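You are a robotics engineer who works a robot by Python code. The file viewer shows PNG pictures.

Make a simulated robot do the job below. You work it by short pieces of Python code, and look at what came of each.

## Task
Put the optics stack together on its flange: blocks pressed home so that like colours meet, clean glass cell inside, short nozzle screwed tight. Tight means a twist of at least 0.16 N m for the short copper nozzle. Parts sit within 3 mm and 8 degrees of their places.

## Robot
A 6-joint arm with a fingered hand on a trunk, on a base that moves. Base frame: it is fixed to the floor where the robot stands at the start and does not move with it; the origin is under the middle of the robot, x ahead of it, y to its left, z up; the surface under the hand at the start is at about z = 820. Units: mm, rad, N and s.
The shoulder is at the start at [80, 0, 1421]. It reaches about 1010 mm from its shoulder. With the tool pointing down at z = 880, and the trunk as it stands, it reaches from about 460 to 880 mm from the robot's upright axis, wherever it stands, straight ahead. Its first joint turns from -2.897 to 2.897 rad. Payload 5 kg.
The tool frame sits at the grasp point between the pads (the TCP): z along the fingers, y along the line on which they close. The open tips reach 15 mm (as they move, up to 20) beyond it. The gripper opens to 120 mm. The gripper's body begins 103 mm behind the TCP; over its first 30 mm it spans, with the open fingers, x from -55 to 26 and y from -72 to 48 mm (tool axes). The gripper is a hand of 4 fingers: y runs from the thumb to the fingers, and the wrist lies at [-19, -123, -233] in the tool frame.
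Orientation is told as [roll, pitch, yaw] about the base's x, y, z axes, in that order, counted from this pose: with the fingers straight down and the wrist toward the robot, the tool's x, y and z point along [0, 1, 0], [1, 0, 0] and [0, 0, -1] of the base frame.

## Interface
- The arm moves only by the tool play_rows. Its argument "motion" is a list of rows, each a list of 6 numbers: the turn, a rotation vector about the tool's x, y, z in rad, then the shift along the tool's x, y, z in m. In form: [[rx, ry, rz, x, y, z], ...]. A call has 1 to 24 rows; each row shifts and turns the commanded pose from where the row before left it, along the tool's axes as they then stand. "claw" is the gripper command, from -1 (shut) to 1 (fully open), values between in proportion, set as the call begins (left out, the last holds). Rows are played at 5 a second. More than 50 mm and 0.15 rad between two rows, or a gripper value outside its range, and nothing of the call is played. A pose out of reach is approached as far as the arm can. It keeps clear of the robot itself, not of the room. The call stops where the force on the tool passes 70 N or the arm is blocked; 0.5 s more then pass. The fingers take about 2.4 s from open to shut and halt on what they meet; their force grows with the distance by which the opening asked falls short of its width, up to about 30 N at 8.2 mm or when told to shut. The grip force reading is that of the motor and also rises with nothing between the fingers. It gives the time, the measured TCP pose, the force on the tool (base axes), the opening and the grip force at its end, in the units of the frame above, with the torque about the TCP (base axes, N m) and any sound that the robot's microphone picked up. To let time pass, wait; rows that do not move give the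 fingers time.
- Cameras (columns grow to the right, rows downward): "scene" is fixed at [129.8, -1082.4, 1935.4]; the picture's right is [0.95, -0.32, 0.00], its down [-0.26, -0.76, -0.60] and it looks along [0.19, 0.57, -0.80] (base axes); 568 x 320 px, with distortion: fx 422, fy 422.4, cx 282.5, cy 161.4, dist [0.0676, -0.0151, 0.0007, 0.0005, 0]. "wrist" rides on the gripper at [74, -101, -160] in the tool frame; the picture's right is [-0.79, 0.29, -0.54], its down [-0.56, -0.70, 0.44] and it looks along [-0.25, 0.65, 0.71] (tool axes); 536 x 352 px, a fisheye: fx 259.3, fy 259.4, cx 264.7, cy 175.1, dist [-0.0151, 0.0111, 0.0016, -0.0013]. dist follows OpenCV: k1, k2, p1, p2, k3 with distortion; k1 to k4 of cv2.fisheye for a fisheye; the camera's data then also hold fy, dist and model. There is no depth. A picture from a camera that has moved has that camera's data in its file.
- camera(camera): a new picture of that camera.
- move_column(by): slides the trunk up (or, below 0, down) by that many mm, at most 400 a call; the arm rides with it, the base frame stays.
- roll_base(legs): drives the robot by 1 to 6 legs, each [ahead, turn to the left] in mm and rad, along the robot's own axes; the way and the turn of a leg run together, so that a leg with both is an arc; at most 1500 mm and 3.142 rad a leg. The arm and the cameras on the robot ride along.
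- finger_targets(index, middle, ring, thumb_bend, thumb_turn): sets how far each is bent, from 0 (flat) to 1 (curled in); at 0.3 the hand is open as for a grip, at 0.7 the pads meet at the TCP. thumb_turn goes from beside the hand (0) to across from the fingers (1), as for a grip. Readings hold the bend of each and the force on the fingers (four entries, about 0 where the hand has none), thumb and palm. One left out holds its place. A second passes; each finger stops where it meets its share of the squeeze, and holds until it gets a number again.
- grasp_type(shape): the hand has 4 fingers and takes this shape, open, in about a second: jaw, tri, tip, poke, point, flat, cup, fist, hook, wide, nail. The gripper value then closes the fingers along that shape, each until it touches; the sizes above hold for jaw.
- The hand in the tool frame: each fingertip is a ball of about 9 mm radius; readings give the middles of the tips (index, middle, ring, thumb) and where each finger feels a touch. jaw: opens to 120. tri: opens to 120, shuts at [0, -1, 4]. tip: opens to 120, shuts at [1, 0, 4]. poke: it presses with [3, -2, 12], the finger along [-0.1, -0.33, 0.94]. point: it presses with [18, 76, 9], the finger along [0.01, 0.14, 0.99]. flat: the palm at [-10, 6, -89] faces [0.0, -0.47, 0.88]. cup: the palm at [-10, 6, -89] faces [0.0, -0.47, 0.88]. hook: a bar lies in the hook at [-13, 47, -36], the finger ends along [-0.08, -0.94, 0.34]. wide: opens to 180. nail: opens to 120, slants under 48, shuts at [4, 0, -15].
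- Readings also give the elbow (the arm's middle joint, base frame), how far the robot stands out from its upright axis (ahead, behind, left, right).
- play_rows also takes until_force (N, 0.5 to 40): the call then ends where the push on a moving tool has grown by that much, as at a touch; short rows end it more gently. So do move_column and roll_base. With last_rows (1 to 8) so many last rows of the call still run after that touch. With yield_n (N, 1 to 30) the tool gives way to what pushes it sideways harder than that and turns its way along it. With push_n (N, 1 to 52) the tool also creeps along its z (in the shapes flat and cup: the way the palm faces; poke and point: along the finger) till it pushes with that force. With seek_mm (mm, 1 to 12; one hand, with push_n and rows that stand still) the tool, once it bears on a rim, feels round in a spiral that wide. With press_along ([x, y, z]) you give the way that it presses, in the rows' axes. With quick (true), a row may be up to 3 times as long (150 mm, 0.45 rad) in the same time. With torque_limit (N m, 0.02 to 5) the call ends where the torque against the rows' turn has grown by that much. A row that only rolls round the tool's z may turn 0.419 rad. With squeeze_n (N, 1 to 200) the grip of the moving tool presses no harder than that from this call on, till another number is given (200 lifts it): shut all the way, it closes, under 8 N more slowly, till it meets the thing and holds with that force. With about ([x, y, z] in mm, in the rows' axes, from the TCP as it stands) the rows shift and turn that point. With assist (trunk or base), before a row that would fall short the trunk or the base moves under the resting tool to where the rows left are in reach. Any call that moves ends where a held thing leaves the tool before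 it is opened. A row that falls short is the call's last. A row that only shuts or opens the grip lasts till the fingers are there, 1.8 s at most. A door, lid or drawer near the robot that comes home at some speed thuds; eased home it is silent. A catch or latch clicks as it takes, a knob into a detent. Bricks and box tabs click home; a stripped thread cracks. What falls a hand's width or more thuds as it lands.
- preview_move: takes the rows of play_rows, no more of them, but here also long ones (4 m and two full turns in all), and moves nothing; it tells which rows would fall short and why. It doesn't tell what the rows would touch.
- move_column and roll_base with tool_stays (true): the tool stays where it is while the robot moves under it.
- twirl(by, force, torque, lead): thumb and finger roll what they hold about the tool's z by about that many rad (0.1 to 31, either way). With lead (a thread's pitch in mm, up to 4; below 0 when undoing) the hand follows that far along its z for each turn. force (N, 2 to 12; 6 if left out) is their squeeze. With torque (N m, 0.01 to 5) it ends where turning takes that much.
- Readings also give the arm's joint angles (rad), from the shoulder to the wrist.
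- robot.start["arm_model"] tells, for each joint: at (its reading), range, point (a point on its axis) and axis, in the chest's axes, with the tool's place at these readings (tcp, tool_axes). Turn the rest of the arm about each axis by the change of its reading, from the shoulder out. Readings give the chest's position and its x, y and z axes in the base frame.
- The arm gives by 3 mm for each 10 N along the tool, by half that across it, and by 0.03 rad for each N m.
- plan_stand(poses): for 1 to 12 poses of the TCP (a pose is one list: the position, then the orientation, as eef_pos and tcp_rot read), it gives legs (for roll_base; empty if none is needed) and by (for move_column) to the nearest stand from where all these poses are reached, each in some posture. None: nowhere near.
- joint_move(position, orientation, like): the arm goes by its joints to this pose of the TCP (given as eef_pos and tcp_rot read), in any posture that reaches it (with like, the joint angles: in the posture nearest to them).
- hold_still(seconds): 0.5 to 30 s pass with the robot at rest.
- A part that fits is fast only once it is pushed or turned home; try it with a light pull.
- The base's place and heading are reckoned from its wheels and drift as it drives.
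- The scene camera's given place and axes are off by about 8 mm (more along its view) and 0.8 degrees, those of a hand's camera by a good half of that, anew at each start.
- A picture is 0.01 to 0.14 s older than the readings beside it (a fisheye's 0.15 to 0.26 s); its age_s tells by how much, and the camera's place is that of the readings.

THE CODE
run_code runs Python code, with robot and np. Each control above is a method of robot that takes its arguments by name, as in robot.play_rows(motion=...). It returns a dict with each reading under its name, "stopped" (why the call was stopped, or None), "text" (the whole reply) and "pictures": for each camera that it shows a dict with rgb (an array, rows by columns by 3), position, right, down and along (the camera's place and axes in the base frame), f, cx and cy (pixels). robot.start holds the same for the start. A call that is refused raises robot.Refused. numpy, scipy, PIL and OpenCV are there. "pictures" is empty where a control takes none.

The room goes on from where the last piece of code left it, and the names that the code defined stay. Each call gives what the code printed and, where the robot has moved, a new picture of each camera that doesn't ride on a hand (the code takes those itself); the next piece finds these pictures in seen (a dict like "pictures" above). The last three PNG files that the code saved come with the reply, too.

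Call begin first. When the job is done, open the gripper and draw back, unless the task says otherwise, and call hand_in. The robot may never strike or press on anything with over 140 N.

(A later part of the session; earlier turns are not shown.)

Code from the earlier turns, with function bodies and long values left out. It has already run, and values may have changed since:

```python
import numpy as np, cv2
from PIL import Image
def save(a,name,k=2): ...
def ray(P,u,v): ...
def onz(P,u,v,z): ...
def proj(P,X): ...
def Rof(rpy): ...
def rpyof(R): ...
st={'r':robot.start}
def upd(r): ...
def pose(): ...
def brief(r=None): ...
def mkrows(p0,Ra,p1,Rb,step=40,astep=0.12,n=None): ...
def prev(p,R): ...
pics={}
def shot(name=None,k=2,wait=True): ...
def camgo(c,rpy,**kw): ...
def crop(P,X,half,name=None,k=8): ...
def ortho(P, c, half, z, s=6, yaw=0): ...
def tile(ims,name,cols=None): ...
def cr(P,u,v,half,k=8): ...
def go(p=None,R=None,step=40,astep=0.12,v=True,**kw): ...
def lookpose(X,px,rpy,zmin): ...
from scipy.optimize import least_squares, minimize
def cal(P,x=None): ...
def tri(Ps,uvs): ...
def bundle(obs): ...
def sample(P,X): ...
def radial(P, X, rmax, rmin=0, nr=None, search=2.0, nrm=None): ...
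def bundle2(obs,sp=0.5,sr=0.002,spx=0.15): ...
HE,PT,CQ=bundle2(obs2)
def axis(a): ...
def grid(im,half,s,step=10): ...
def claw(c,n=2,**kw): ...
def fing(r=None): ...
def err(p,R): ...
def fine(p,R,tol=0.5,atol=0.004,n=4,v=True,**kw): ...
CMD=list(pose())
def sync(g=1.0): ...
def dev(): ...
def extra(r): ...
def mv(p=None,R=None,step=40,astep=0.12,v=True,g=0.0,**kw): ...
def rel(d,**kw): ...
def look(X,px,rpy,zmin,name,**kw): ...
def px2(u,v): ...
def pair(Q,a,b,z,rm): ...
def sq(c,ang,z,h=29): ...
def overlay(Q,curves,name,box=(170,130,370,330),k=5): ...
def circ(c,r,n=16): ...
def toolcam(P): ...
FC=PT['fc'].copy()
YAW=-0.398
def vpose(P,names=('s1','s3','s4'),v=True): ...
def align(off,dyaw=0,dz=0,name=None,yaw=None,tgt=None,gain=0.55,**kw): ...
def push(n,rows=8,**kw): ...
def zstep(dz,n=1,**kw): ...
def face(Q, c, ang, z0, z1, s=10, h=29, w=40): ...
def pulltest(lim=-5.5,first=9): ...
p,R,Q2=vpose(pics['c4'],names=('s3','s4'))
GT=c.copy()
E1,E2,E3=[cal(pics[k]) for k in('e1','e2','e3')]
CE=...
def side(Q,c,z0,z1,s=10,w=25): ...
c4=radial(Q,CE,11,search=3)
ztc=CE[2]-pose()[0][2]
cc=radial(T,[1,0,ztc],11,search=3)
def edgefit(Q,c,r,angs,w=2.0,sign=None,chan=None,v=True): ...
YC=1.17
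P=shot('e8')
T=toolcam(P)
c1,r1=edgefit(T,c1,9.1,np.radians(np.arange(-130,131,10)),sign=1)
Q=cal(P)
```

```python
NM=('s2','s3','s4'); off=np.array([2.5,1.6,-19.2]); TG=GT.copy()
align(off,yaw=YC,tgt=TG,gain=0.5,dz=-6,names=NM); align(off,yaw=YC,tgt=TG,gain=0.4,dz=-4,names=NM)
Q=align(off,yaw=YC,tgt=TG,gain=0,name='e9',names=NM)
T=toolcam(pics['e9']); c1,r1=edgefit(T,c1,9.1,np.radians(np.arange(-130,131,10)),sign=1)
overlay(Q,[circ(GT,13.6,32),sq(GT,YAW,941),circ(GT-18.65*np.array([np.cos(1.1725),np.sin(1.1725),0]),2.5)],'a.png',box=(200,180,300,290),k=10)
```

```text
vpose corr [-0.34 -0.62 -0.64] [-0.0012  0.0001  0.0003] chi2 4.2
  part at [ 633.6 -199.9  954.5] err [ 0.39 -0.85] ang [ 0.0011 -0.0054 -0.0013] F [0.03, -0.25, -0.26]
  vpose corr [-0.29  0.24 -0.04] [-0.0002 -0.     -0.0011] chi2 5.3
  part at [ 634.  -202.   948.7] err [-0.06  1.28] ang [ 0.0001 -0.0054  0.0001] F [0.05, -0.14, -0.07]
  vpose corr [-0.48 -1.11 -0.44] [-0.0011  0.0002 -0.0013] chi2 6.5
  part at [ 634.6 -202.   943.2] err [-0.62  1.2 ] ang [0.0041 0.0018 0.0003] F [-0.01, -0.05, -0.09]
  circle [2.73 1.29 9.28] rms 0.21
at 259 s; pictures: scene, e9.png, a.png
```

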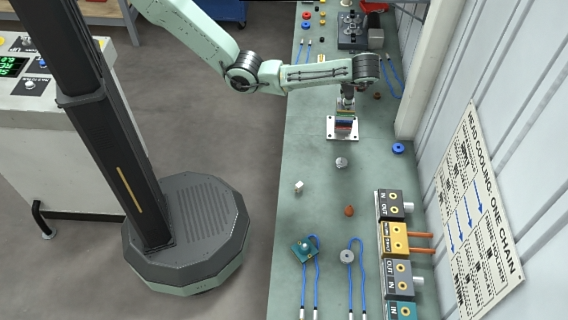

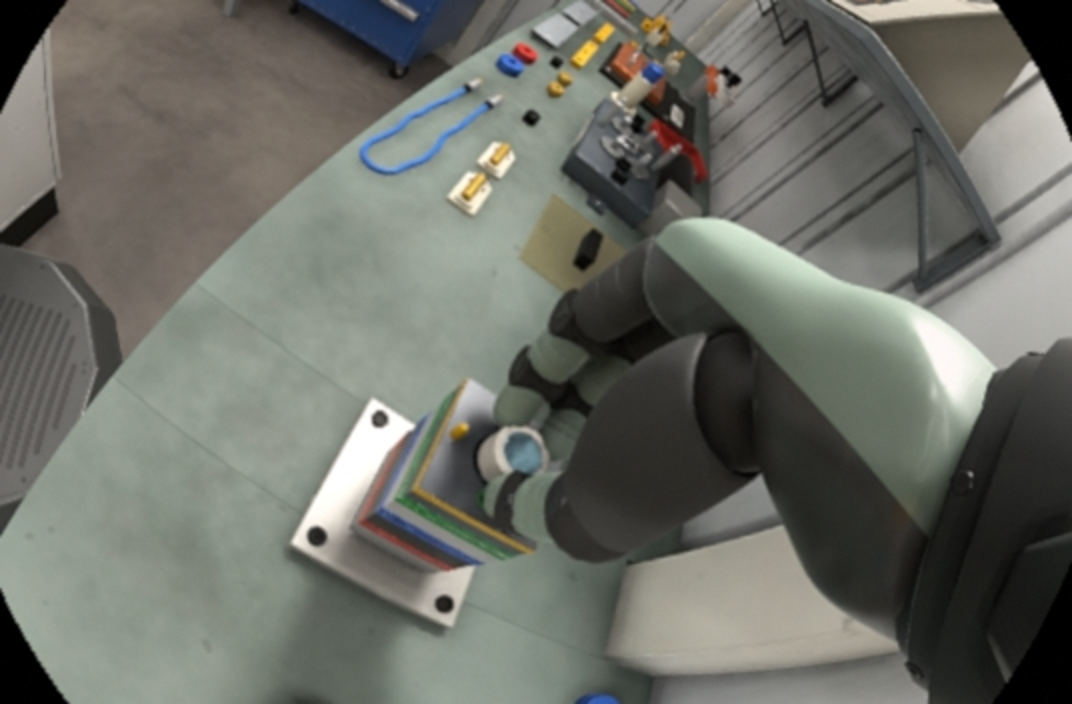

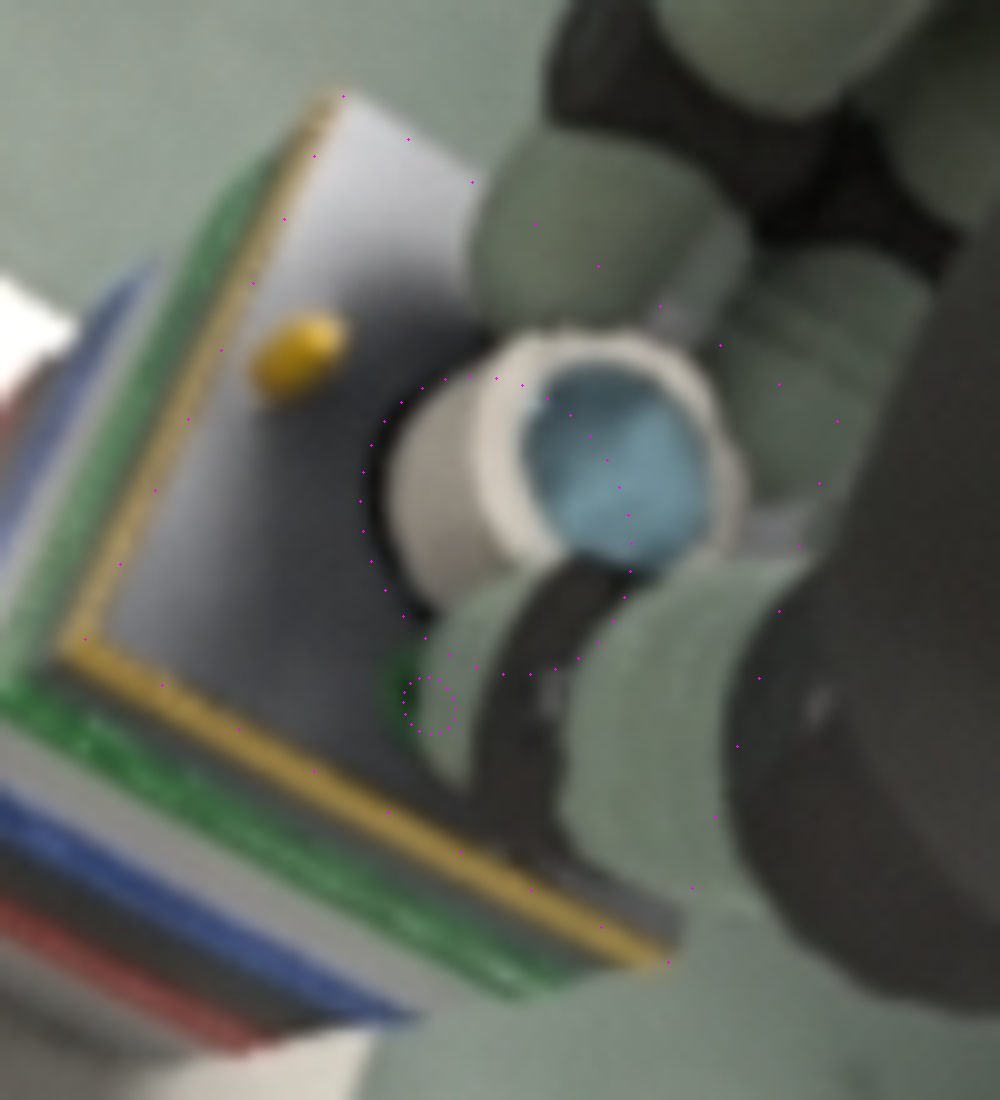

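```python
TG=GT+np.array([0.2,0.5,0])
align(off,yaw=YC,tgt=TG,gain=0.5,names=NM); align(off,yaw=YC,tgt=TG,gain=0,names=NM)
rel([0,0,-8],step=1.0,until_force=2); fing()
Q=align(off,yaw=YC,tgt=TG,gain=0,name='e10',names=NM); fing()
T=toolcam(pics['e10']); _=edgefit(T,c1,9.1,np.radians(np.arange(-130,131,10)),sign=1)
overlay(Q,[circ(GT,13.6,32),sq(GT,YAW,941)],'a.png',box=(200,180,300,290),k=10)
```

```text
vpose corr [-0.35 -1.21 -0.46] [-0.0012  0.0001 -0.0013] chi2 6.8
  part at [ 634.7 -202.1  943.2] err [-0.55  1.8 ] ang [0.0042 0.0019 0.0003] F [-0.1, -0.2, -0.22]
  vpose corr [0.24 0.02 0.17] [-0.0006 -0.0005 -0.0004] chi2 4.5
  part at [ 634.4 -199.5  944.3] err [-0.25 -0.74] ang [ 0.0036  0.0025 -0.0006] F [-0.2, -0.14, -0.26]
t 262.8 pos [635.4, -203.5, 960.8] rot [-0.003, 0.002, 1.171] F [-0.9, 0.3, 1.4] T [-0.02, 0.01, -0.01] gap 17.4 grip 10.1 stop stopped in row 7: the force on the tool changed by as much as was asked; the commanded pose now lies on the row's line, as far along as the tool got
   dev [ 0.6 -1.1  5.3] [0.0006 0.0005 0.0004] ['touch: [[9.0, 12.6, 5.2], [-6.8, 10.8, 4.1], -, [1.8, -11.9, 5.3]]', "joints allow a turn about the tool's z of: [2.967, -0.175]", "stopped in row 7: the force on the tool changed by as much as was asked; the commanded pose now lies on the row's line, as far along as the tool got"]
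gap 17.4 grip 10.1 bend [0.63, 0.65, 1.0, 0.65, 1.0] ff [5.6, 3.1, 0.1, 0.0, 9.5, 0.0] tips [[12.0, 19.1, 4.6], [-11.3, 16.9, 4.3], [-32.4, -5.1, -77.7], [0.5, -17.7, 3.9]] [('touch', [[9.0, 12.6, 5.2], [-6.8, 10.8, 4.1], None, [1.8, -11.9, 5.3]])]
  vpose corr [-0.69  0.6  -0.24] [ 0.0002  0.0004 -0.0005] chi2 3.1
  part at [ 634.2 -200.   941.4] err [-0.1  -0.23] ang [ 0.0029  0.0016 -0.0005] F [-0.02, 0.34, 0.62]
gap 17.4 grip 10.2 bend [0.63, 0.65, 1.0, 0.65, 1.0] ff [5.7, 3.0, 0.1, 0.0, 9.5, 0.0] tips [[12.0, 19.1, 4.6], [-11.3, 16.9, 4.3], [-32.4, -5.1, -77.7], [0.5, -17.7, 3.9]] [('touch', [[9.7, 13.0, 4.2], [-7.0, 11.2, 4.4], None, [1.6, -11.5, 3.8]])]
  circle [2.76 1.62 9.25] rms 0.21
at 263 s; pictures: scene, e10.png, a.png
```

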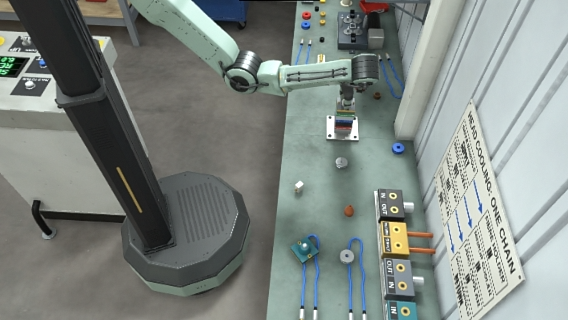

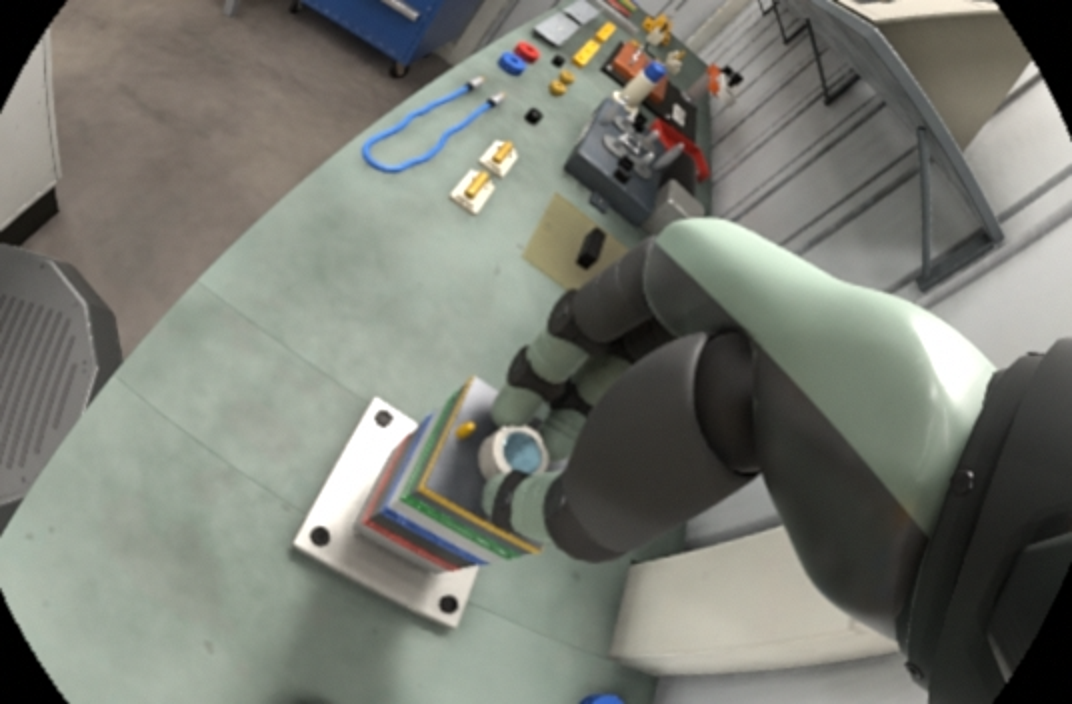

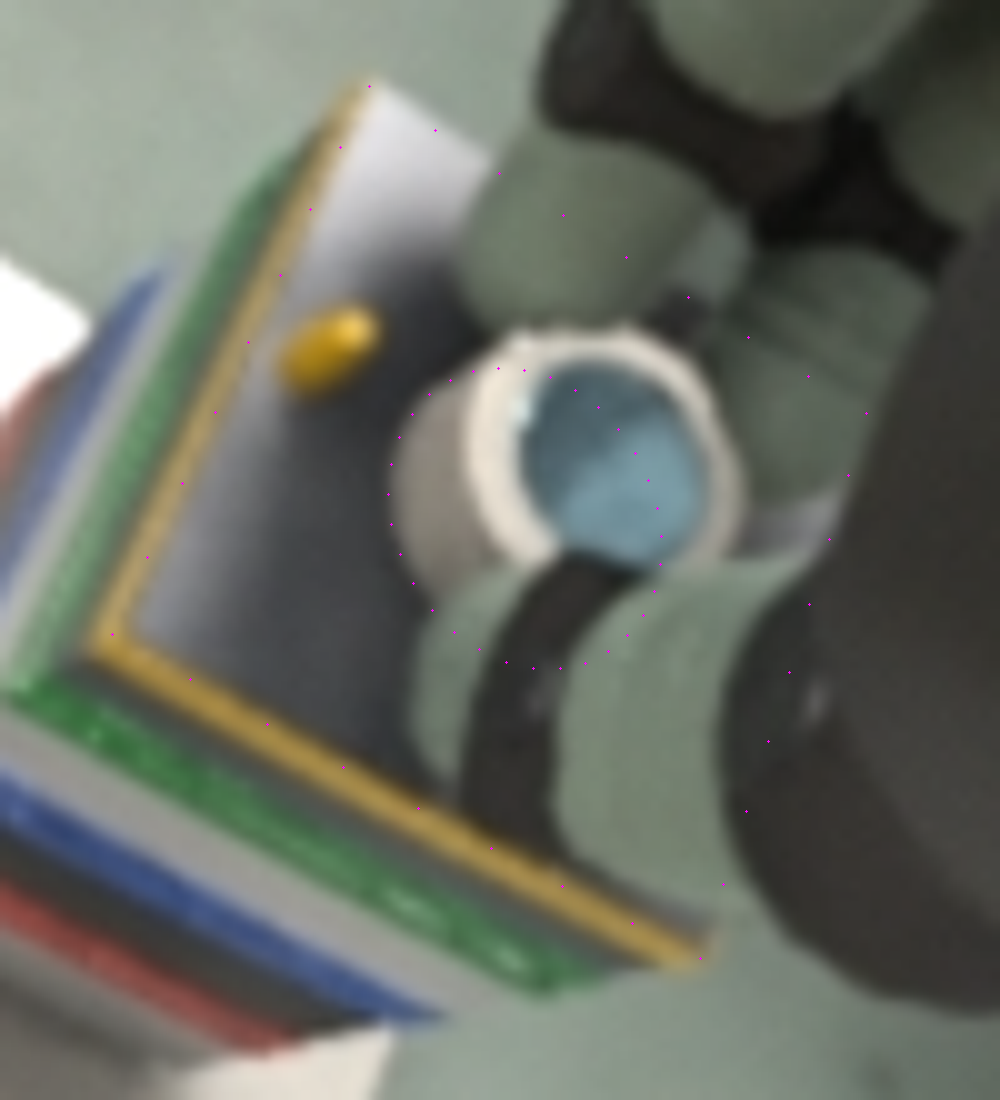

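```python
r=upd(robot.play_rows(motion=[[0,0,0,-0.0003,0,0]]*4+[[0]*6]*4,push_n=2)); brief(); print(extra(r)); sync()
Q=align(off,yaw=YC,tgt=TG,gain=0,name='e11',names=NM); fing()
T=toolcam(pics['e11']); _=edgefit(T,c1,9.1,np.radians(np.arange(-130,131,10)),sign=1)
overlay(Q,[circ(GT,13.6,32),sq(GT,YAW,941)],'a.png',box=(200,180,300,290),k=10)
```

```text
t 265.0 pos [634.8, -204.0, 959.6] rot [-0.003, 0.002, 1.171] F [-1.1, -0.3, 1.5] T [-0.05, 0.07, 0.02] gap 17.3 grip 9.9 stop None
['mean force: [-0.86, 0.51, 1.74]', 'touch: [[9.4, 13.3, 5.4], [-6.8, 11.4, 4.7], -, [3.0, -12.8, 6.5]]', "joints allow a turn about the tool's z of: [2.967, -0.175]"]
  vpose corr [-0.87 -0.34  0.23] [-0.0007  0.0004 -0.001 ] chi2 6.0
  part at [ 633.5 -201.5  940.6] err [0.69 1.24] ang [0.0046 0.0012 0.    ] F [-0.45, -0.05, 2.84]
gap 17.3 grip 10.1 bend [0.63, 0.65, 1.0, 0.65, 1.0] ff [5.9, 2.7, 0.0, 0.0, 11.1, 0.0] tips [[12.0, 19.1, 4.6], [-11.3, 16.9, 4.3], [-32.4, -5.1, -77.7], [0.5, -17.7, 3.9]] [('touch', [[9.0, 12.6, 5.2], [-7.2, 10.7, 4.4], None, [2.5, -12.4, 5.1]])]
  circle [2.75 1.68 9.3 ] rms 0.23
at 266 s; pictures: scene, e11.png, a.png
```

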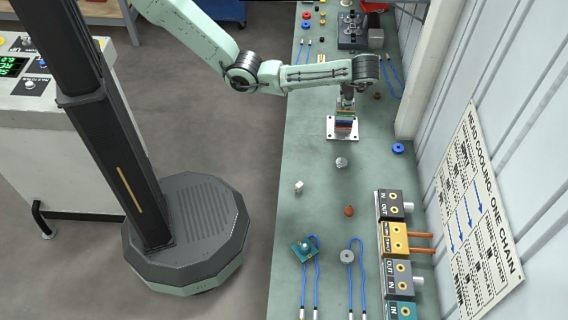

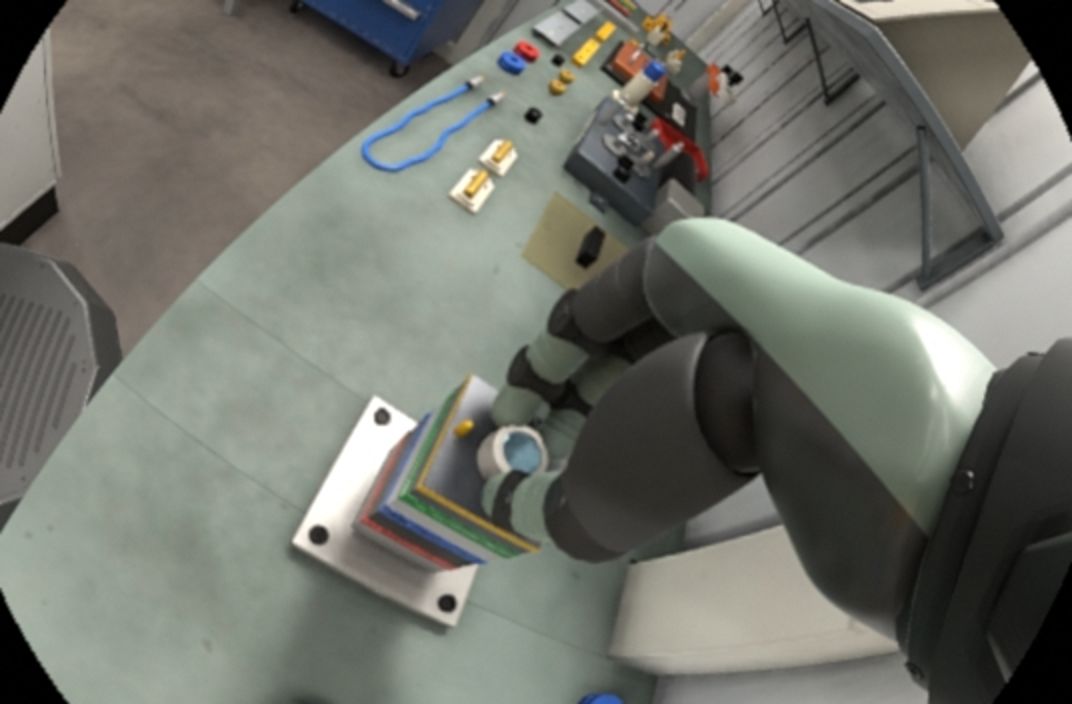

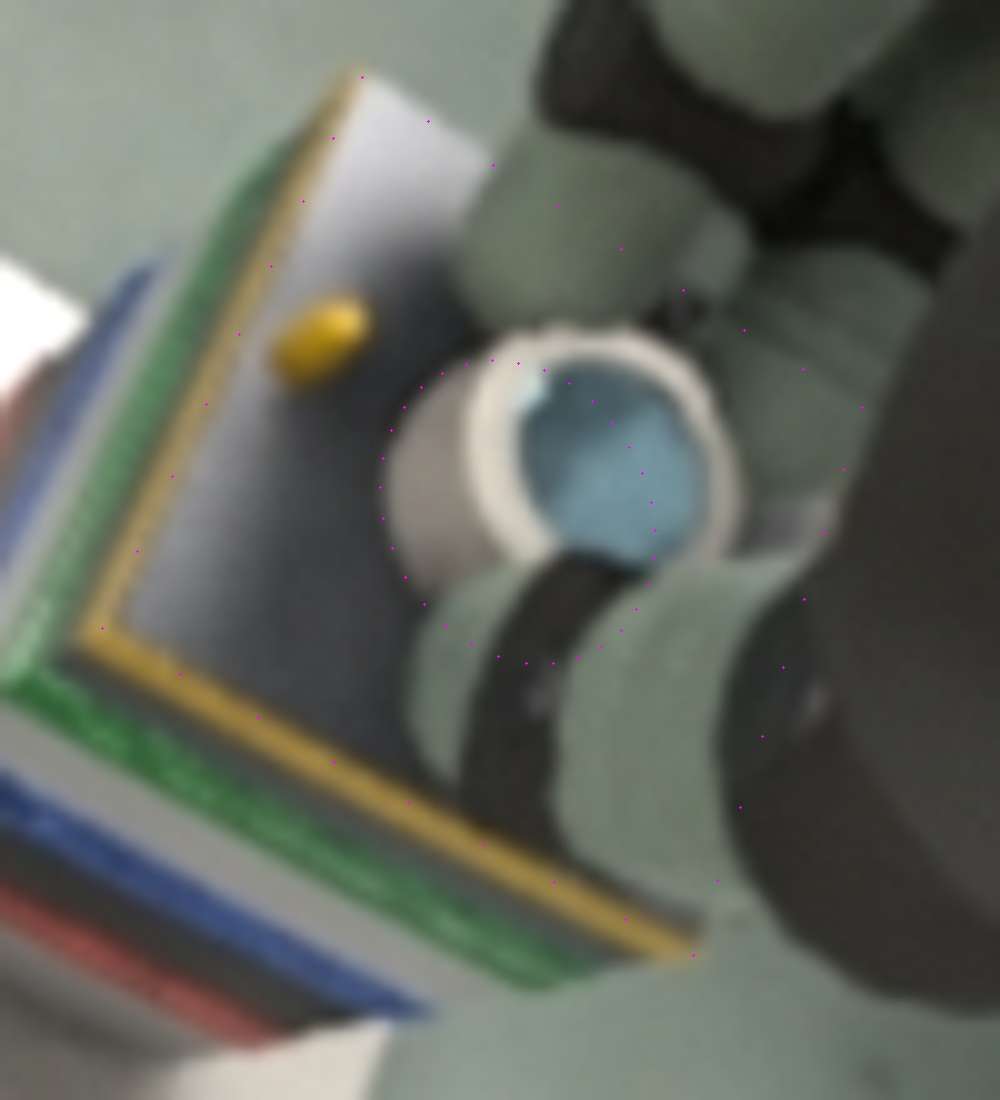

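```python
def linefit(Q,c,ang,z,ts,h=29,w=2.5,chan=(1,1,1),sign=None):
    n=np.array([np.cos(ang),np.sin(ang),0]); t=np.array([-np.sin(ang),np.cos(ang),0]); rs=np.arange(h-w,h+w+.01,0.1); out=[]
    from scipy.ndimage import gaussian_filter1d
    for tt in ts:
        s=sample(Q,np.array([c[0],c[1],z])+rs[:,None]*n+tt*t)@np.array(chan,float)
        g=gaussian_filter1d(s,4,order=1,mode='nearest'); g=np.abs(g) if sign is None else np.maximum(g*sign,0)
        g=np.maximum(g-0.5*g.max(),0); out.append((g*rs).sum()/max(g.sum(),1e-9))
    return np.array(out)
zb=-18.8; c0=np.array([2.5,1.6,0])
print('far ',linefit(T,c0,0,zb,range(14,27,3),sign=-1).round(2))
print('left',linefit(T,c0,np.pi/2,zb,range(-24,25,6),chan=(1,0,-1),sign=1).round(2))
print('near',linefit(T,c0,np.pi,zb,range(-24,25,6),chan=(1,0,-1),sign=1).round(2))
im=ortho(T,c0,36,zb,12); im=grid(im,36,12,29); cv2.circle(im,(36*12,36*12),int(12.8*12),(255,0,255),1)
Image.fromarray(im).save('a.png')
# same edge measure on the empty block seen earlier, to learn the bias of the band
print('ref left',linefit(Q2,GT,YAW+np.pi/2,941,range(-24,25,6),chan=(1,0,-1),sign=1).round(2))
print('ref near',linefit(Q2,GT,YAW+np.pi,941,range(-24,25,6),chan=(1,0,-1),sign=1).round(2))
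T8=toolcam(pics['p8']); 
print('ref2 left',linefit(T8,[1.0,0.2,0],np.pi/2,3.5,range(-24,25,6),chan=(1,0,-1),sign=1).round(2))
print('ref2 near',linefit(T8,[1.0,0.2,0],np.pi,3.5,range(-26,-5,4),chan=(1,0,-1),sign=1).round(2))
```

```text
far  [ 0.   30.15 30.21 30.25 30.17]
left [29.27 29.17 29.22 29.18 29.44 29.01 29.08 28.99 28.98]
near [28.09 28.15 28.08 28.02 28.05 27.9  27.91 27.89 27.83]
ref left [28.29 28.29 28.28 28.26 28.28 28.16 28.15 28.18 28.18]
ref near [28.57 28.55 28.55 28.57 28.88 28.35 28.34 28.34 28.38]
ref2 left [28.93 28.9  28.81 28.74 28.76 28.63 28.54 28.61 28.44]
ref2 near [29.26 29.28 29.15 29.12 29.02 28.71]
at 266 s; pictures: a.png
```

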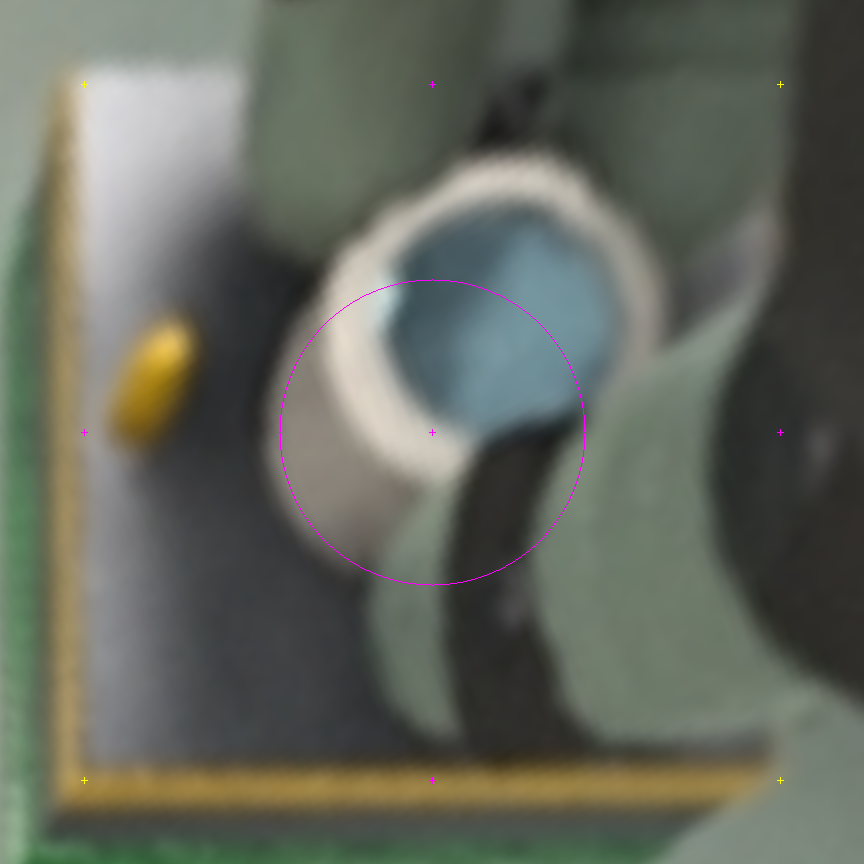

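```python
def cellchk(name):
    P=shot(name); T=toolcam(P); brief(); fing()
    print('far ',linefit(T,c0,0,zb,range(17,27,3),sign=-1).mean().round(2),'left',linefit(T,c0,np.pi/2,zb,range(-24,25,6),chan=(1,0,-1),sign=1).mean().round(2),'near',linefit(T,c0,np.pi,zb,range(-24,25,6),chan=(1,0,-1),sign=1).mean().round(2))
    edgefit(T,c1,9.1,np.radians(np.arange(-130,131,10)),sign=1)
    im=ortho(T,c0,36,zb,12); im=grid(im,36,12,29); cv2.circle(im,(36*12,36*12),int(12.8*12),(255,0,255),1)
    Image.fromarray(im).save('a.png')
r=upd(robot.play_rows(motion=[[0,0,0,0,0.0004,0]]*4+[[0]*6]*4,push_n=1.5)); brief(); print(extra(r)); sync()
cellchk('e12')
```

```text
t 267.3 pos [636.7, -202.2, 960.3] rot [-0.003, 0.003, 1.171] F [-0.3, -1.8, 2.5] T [-0.06, 0.05, 0.02] gap 17.3 grip 10.5 stop None
['mean force: [-0.56, -1.39, 1.47]', 'touch: [[9.6, 12.8, 5.4], [-7.1, 11.1, 4.3], -, [2.9, -13.6, 5.9]]', "joints allow a turn about the tool's z of: [2.967, -0.175]"]
t 267.8 pos [636.7, -202.1, 960.3] rot [-0.003, 0.003, 1.171] F [-1.6, -1.2, 1.9] T [-0.02, 0.05, 0.0] gap 17.3 grip 10.2 stop None
gap 17.3 grip 10.2 bend [0.63, 0.65, 1.0, 0.65, 1.0] ff [5.4, 2.6, 0.0, 0.0, 11.2, 0.2] tips [[12.0, 19.1, 4.6], [-11.3, 16.9, 4.3], [-32.4, -5.1, -77.7], [0.5, -17.7, 3.9]] [('touch', [[9.1, 12.8, 5.1], [-7.3, 10.3, 3.8], None, [2.4, -12.4, 6.0]])]
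far  29.07 left 29.05 near 29.17
  circle [2.58 1.65 9.26] rms 0.21
at 268 s; pictures: scene, e12.png, a.png
```

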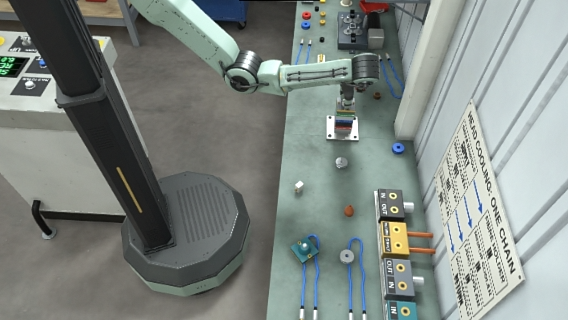

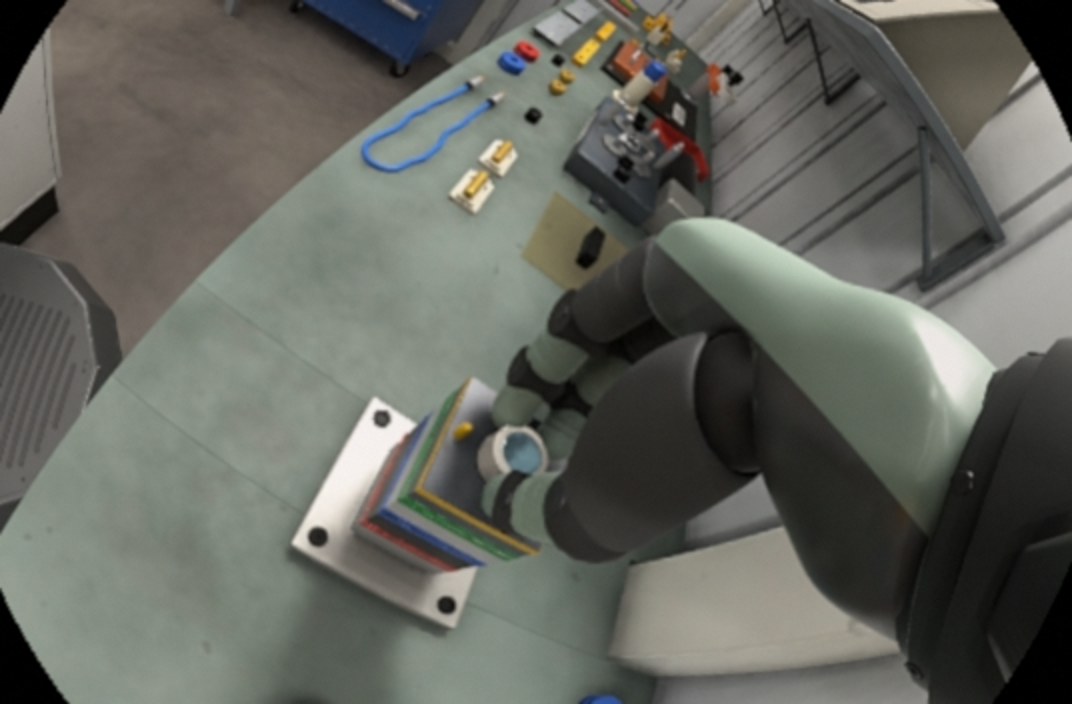

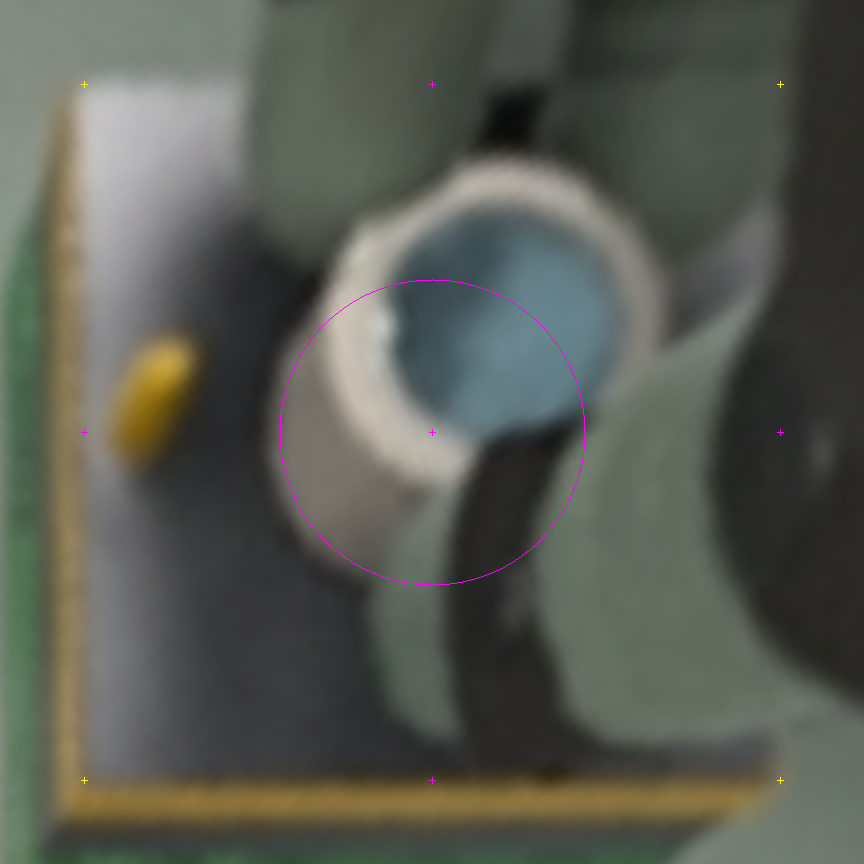

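```python
claw(-0.45,5); print(extra(st['r']))
cellchk('e13')
rel([0,0,25],step=5); print(extra(st['r']))
P=shot('e14'); p,R,Q=vpose(P,names=NM)
for z in (949,951,953,956): 
    print(z); edgefit(Q,np.array([*GT[:2],z]),9.1,np.radians(np.arange(-60,200,10)),sign=1,w=3)
overlay(Q,[circ(GT,13.6,32),sq(GT,YAW,941)],'b.png',box=(200,180,300,290),k=10)
```

```text
['mean force: [-0.07, -0.13, 1.41]', 'touch: [[17.6, 26.1, 14.5], -, -, -]', "joints allow a turn about the tool's z of: [2.967, -0.175]"]
t 270.5 pos [636.8, -201.9, 960.2] rot [-0.003, 0.0, 1.171] F [-0.2, -0.7, -0.4] T [0.03, -0.03, 0.0] gap 34.0 grip 0.1 stop None
gap 34.0 grip 0.1 bend [0.59, 0.59, 0.95, 0.58, 1.0] ff [0.8, 0.1, 0.0, 0.1, 0.0, 0.1] tips [[10.6, 25.4, 4.8], [-11.4, 26.5, 4.4], [-33.1, -8.3, -66.1], [1.0, -26.6, 2.8]] [('touch', [[17.4, 25.9, 14.6], None, None, None])]
far  29.97 left 29.08 near 29.63
  circle [0.1  2.76 8.8 ] rms 3.39
t 271.8 pos [636.9, -204.0, 984.6] rot [-0.004, 0.003, 1.172] F [-0.6, 0.1, 0.8] T [0.04, 0.01, -0.02] gap 33.8 grip 0.1 stop None
   dev [ 0.2 -1.8 -0.7] [-0.0004 -0.0009  0.001 ] ["joints allow a turn about the tool's z of: [2.967, 0.0]"]
["joints allow a turn about the tool's z of: [2.967, 0.0]"]
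  vpose corr [-0.81 -0.73  0.16] [-0.0007  0.0006 -0.0008] chi2 4.7
949
  circle [ 635.7  -199.95    9.29] rms 0.11
951
  circle [ 634.66 -200.63    9.22] rms 0.14
953
  circle [ 633.57 -201.31    9.13] rms 0.14
956
  circle [ 632.11 -202.22    9.01] rms 0.17
at 272 s; pictures: scene, a.png, e14.png, b.png
```

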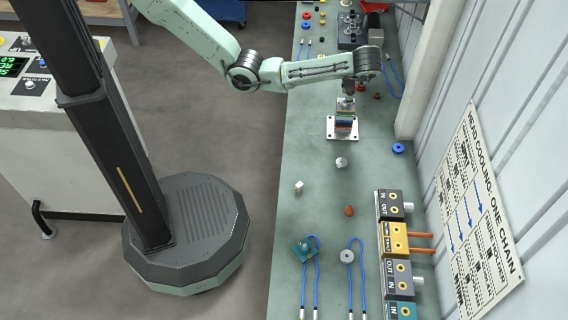

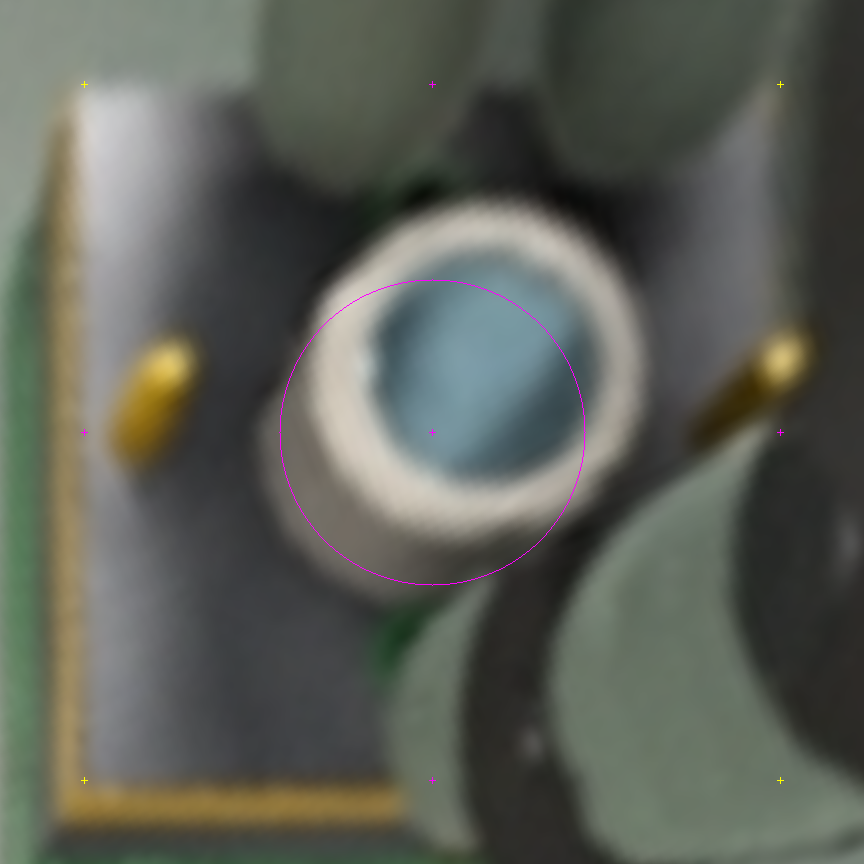

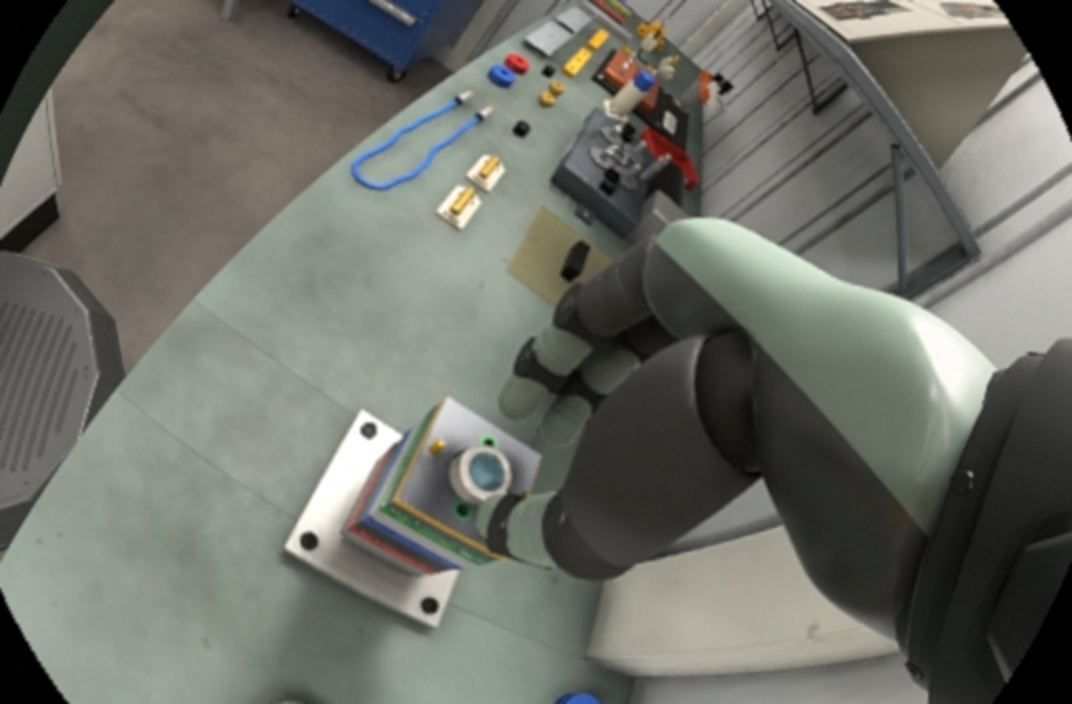

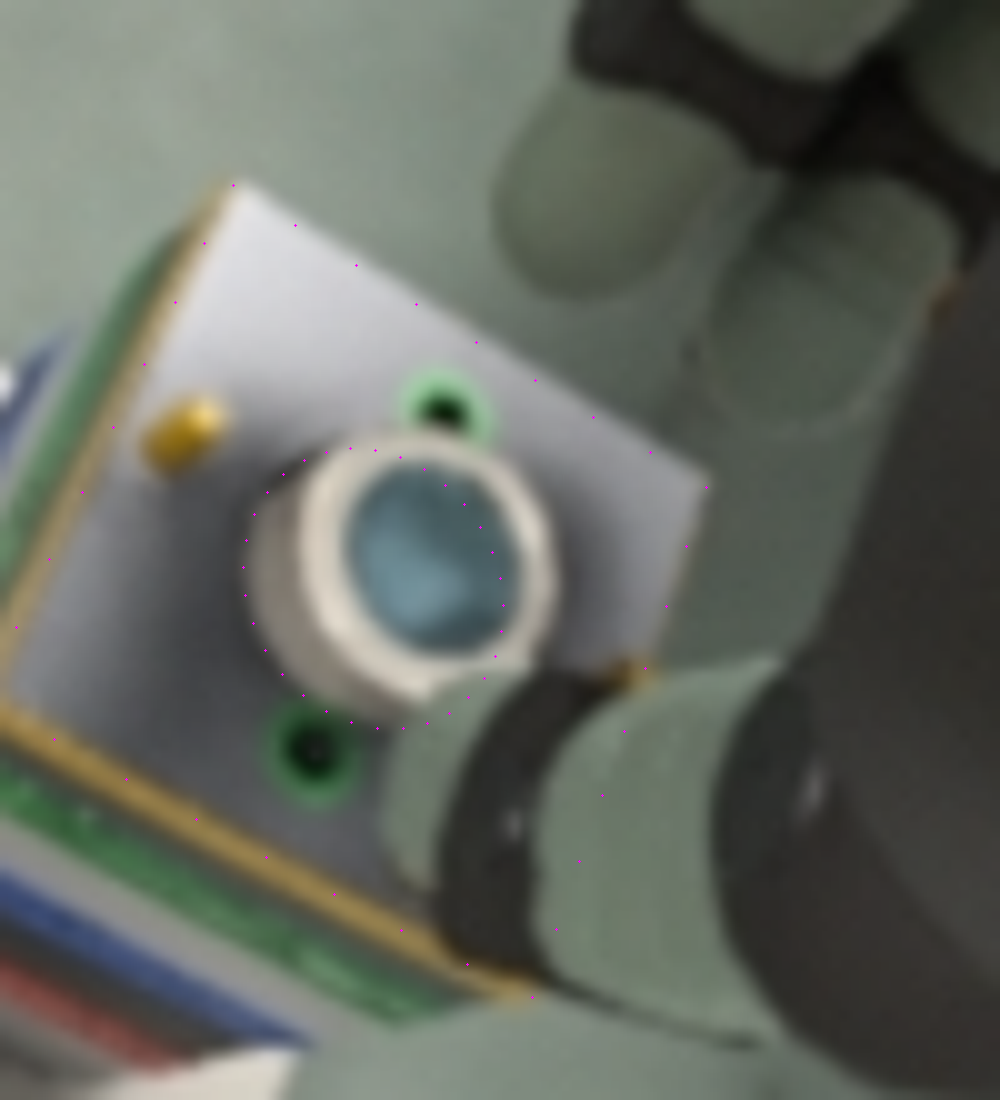

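```python
claw(-0.93,6); fing()
CMD[0],CMD[1]=p,R
u=np.array([np.cos(YC),np.sin(YC),0]); w=np.array([-np.sin(YC),np.cos(YC),0])
t=GT-2.5*u-1.0*w
mv([t[0],t[1],975],[0,0,YC],step=4)
rel([0,0,-12],step=1.5,until_force=2.5); fing()
push(6,5); fing(); push(10,6); fing()
P=shot('e15')
```

```text
gap 3.1 grip 0.2 bend [0.68, 0.69, 0.95, 0.69, 1.0] ff [0.0, 0.0, 0.0, 0.0, 0.0, 0.0] tips [[10.7, 11.7, 5.0], [-10.7, 11.1, 5.0], [-31.9, -7.6, -64.8], [0.1, -11.7, 4.1]] []
t 275.5 pos [635.1, -201.2, 973.9] rot [0.005, -0.005, 1.171] F [-0.3, 0.1, -0.1] T [0.01, 0.0, -0.04] gap 3.1 grip 0.1 stop None
   dev [ 1.2  2.3 -1.1] [0.0066 0.0027 0.001 ] ["joints allow a turn about the tool's z of: [2.967, -0.175]"]
t 277.4 pos [634.2, -199.4, 969.0] rot [0.004, -0.005, 1.171] F [0.0, -1.5, 0.7] T [0.01, -0.01, 0.0] gap 2.5 grip 0.0 stop stopped in row 7: the force on the tool changed by as much as was asked; the commanded pose now lies on the row's line, as far along as the tool got
   dev [0.3 4.1 6. ] [0.0062 0.0017 0.001 ] ['touch: [-, [-9.7, 7.0, 14.6], -, -]', "joints allow a turn about the tool's z of: [2.967, -0.175]", "stopped in row 7: the force on the tool changed by as much as was asked; the commanded pose now lies on the row's line, as far along as the tool got"]
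gap 2.5 grip 0.0 bend [0.68, 0.69, 0.95, 0.69, 1.0] ff [0.0, 1.3, 0.0, 0.1, 0.0, 0.0] tips [[10.7, 11.7, 5.0], [-10.8, 9.5, 4.4], [-31.9, -7.6, -64.8], [0.1, -11.7, 4.1]] [('touch', [None, [-9.7, 7.0, 14.6], None, None])]
t 278.9 pos [633.0, -200.0, 968.1] rot [0.001, -0.005, 1.172] F [-1.4, 0.5, 5.6] T [0.02, -0.07, 0.05] gap 6.6 grip 0.0 stop None
   ['mean force: [-0.71, 0.21, 4.46]', 'touch: [-, [-9.1, 7.2, 14.1], -, -]']
gap 6.6 grip 0.0 bend [0.68, 0.69, 0.95, 0.67, 1.0] ff [0.1, 5.7, 0.0, 0.1, 0.1, 0.0] tips [[10.7, 11.7, 5.0], [-12.3, 11.1, 3.0], [-31.9, -7.6, -64.8], [-0.2, -12.2, 3.5]] [('touch', [None, [-9.1, 7.2, 14.1], None, None])]
t 280.3 pos [633.4, -200.1, 968.2] rot [-0.002, -0.007, 1.172] F [-0.4, 0.0, 9.7] T [0.03, -0.13, 0.0] gap 5.6 grip 0.1 stop None
   ['mean force: [-0.29, 0.03, 9.13]', 'touch: [-, [-8.8, 6.7, 14.7], -, -]']
gap 5.6 grip 0.1 bend [0.68, 0.69, 0.95, 0.68, 1.0] ff [0.0, 10.0, 0.0, 0.0, 0.0, 0.0] tips [[10.7, 11.7, 5.0], [-10.3, 10.2, 3.8], [-31.9, -7.6, -64.8], [-0.2, -12.2, 3.5]] [('touch', [None, [-8.8, 6.7, 14.7], None, None])]
at 281 s; pictures: scene, e15.png
```

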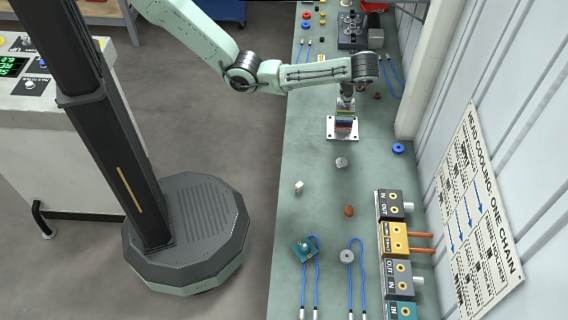

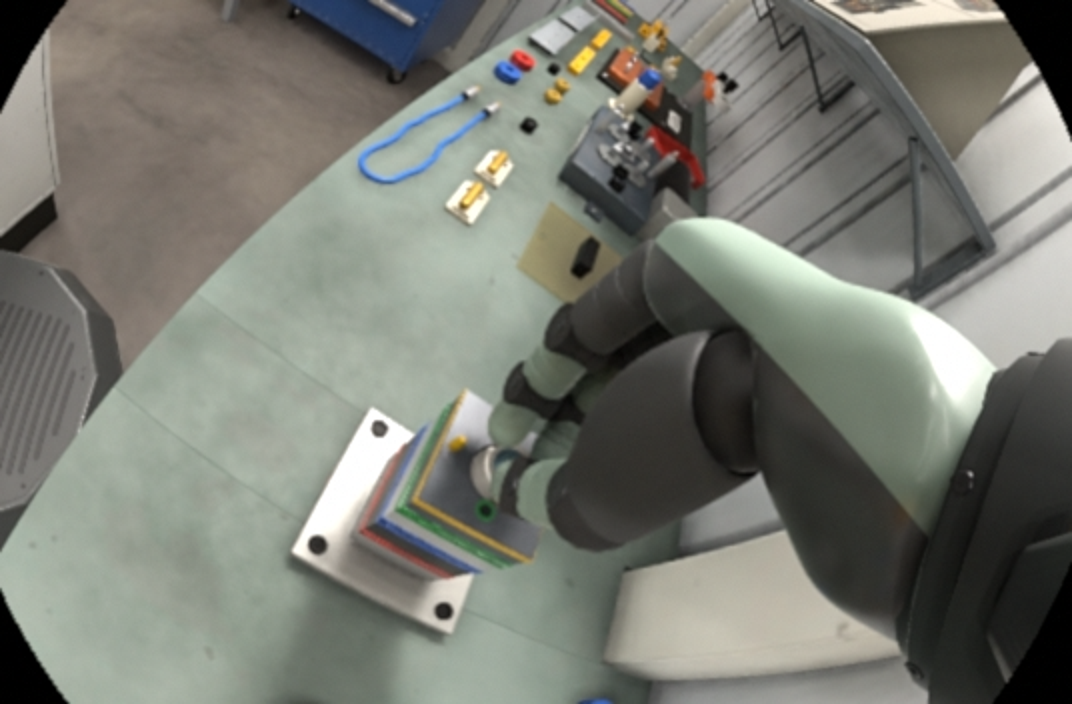

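```python
rel([0,0,6],step=3); rel([0,0,25],step=8,g=0.6)
mv([FC[0],FC[1],1000],[0,0,YAW],astep=0.1,g=0.6)
claw(0.45,4)
look([FC[0],FC[1],945],(170,250),[0,0.1,-0.4],985,'c6',g=0.5)
look([FC[0],FC[1],930],(220,160),[0,-0.3,-0.4],940,'c7',g=0.5)
p,R,Q2=vpose(pics['c6'],names=('s3','s4'))
p,R,Q3=vpose(pics['c7'],names=('s3','s4'))
a,_=edgefit(Q2,np.array([*GT[:2],951.5]),9.1,np.radians(np.arange(0,360,10)),sign=1)
print(pair(Q2,tuple(proj(Q2,GT+18.65*np.array([np.cos(1.1725),np.sin(1.1725),0]))[0]*2),tuple(proj(Q2,GT-18.65*np.array([np.cos(1.1725),np.sin(1.1725),0]))[0]*2),941,4.5))
tile([grid(ortho(Q2,GT,35,951.5,9),35,9,100),face(Q3,GT,YAW+np.pi,910,980,s=9,h=0,w=35)],'a.png')
```

```text
t 281.9 pos [634.5, -199.8, 971.4] rot [-0.003, -0.006, 1.171] F [0.6, -1.0, 4.0] T [0.02, -0.01, 0.02] gap 3.6 grip 0.0 stop None
   dev [ 1.1  0.3 -2.8] [-0.0013 -0.0005 -0.001 ] ['touch: [-, [-6.6, 11.8, 17.1], -, [1.2, -9.5, 12.9]]', "joints allow a turn about the tool's z of: [2.967, -0.175]"]
t 283.4 pos [633.6, -201.4, 994.6] rot [-0.001, -0.005, 1.171] F [0.6, -0.4, -0.3] T [0.05, -0.02, 0.01] gap 3.0 grip 0.1 stop None
   dev [ 0.2 -1.3 -4.6] [-0.0015  0.0017 -0.001 ] ["joints allow a turn about the tool's z of: [2.793, 0.0]"]
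t 287.0 pos [634.4, -201.4, 999.4] rot [0.005, 0.005, -0.401] F [-0.1, -0.2, 0.0] T [0.0, 0.02, 0.02] gap 3.0 grip 0.1 stop None
   dev [ 0.5 -0.6 -0.6] [ 0.0066  0.0027 -0.003 ] ["joints allow a turn about the tool's z of: [1.222, -1.571]"]
t 290.3 pos [650.7, -265.8, 995.4] rot [-0.003, 0.101, -0.398] F [0.0, 0.8, -0.2] T [-0.03, -0.03, 0.01] gap 87.7 grip 0.1 stop None
   dev [-1.6 -1.6 -0.1] [-0.0024  0.0021  0.0023] ["joints allow a turn about the tool's z of: [1.571, -1.92]"]
t 292.0 pos [533.3, -214.0, 958.5] rot [-0.004, -0.299, -0.397] F [0.1, -0.2, -1.1] T [-0.01, -0.03, 0.0] gap 87.8 grip 0.1 stop None
   dev [ 1.3  0.1 -1. ] [-0.0031  0.0024  0.0018] ["joints allow a turn about the tool's z of: [1.745, -1.571]"]
  vpose corr [ 0.46 -0.75  0.12] [-0.0007 -0.0004 -0.0005] chi2 1.8
  vpose corr [-0.91  0.34 -0.63] [0.0003 0.0009 0.0001] chi2 2.5
  circle [ 634.23 -201.09    9.09] rms 0.14
(array([ 633.89236367, -200.74883367,  941.        ]), np.float64(1.1776683500127878), np.float64(37.3589457524821))
at 292 s; pictures: scene, c6.png, c7.png, a.png
```

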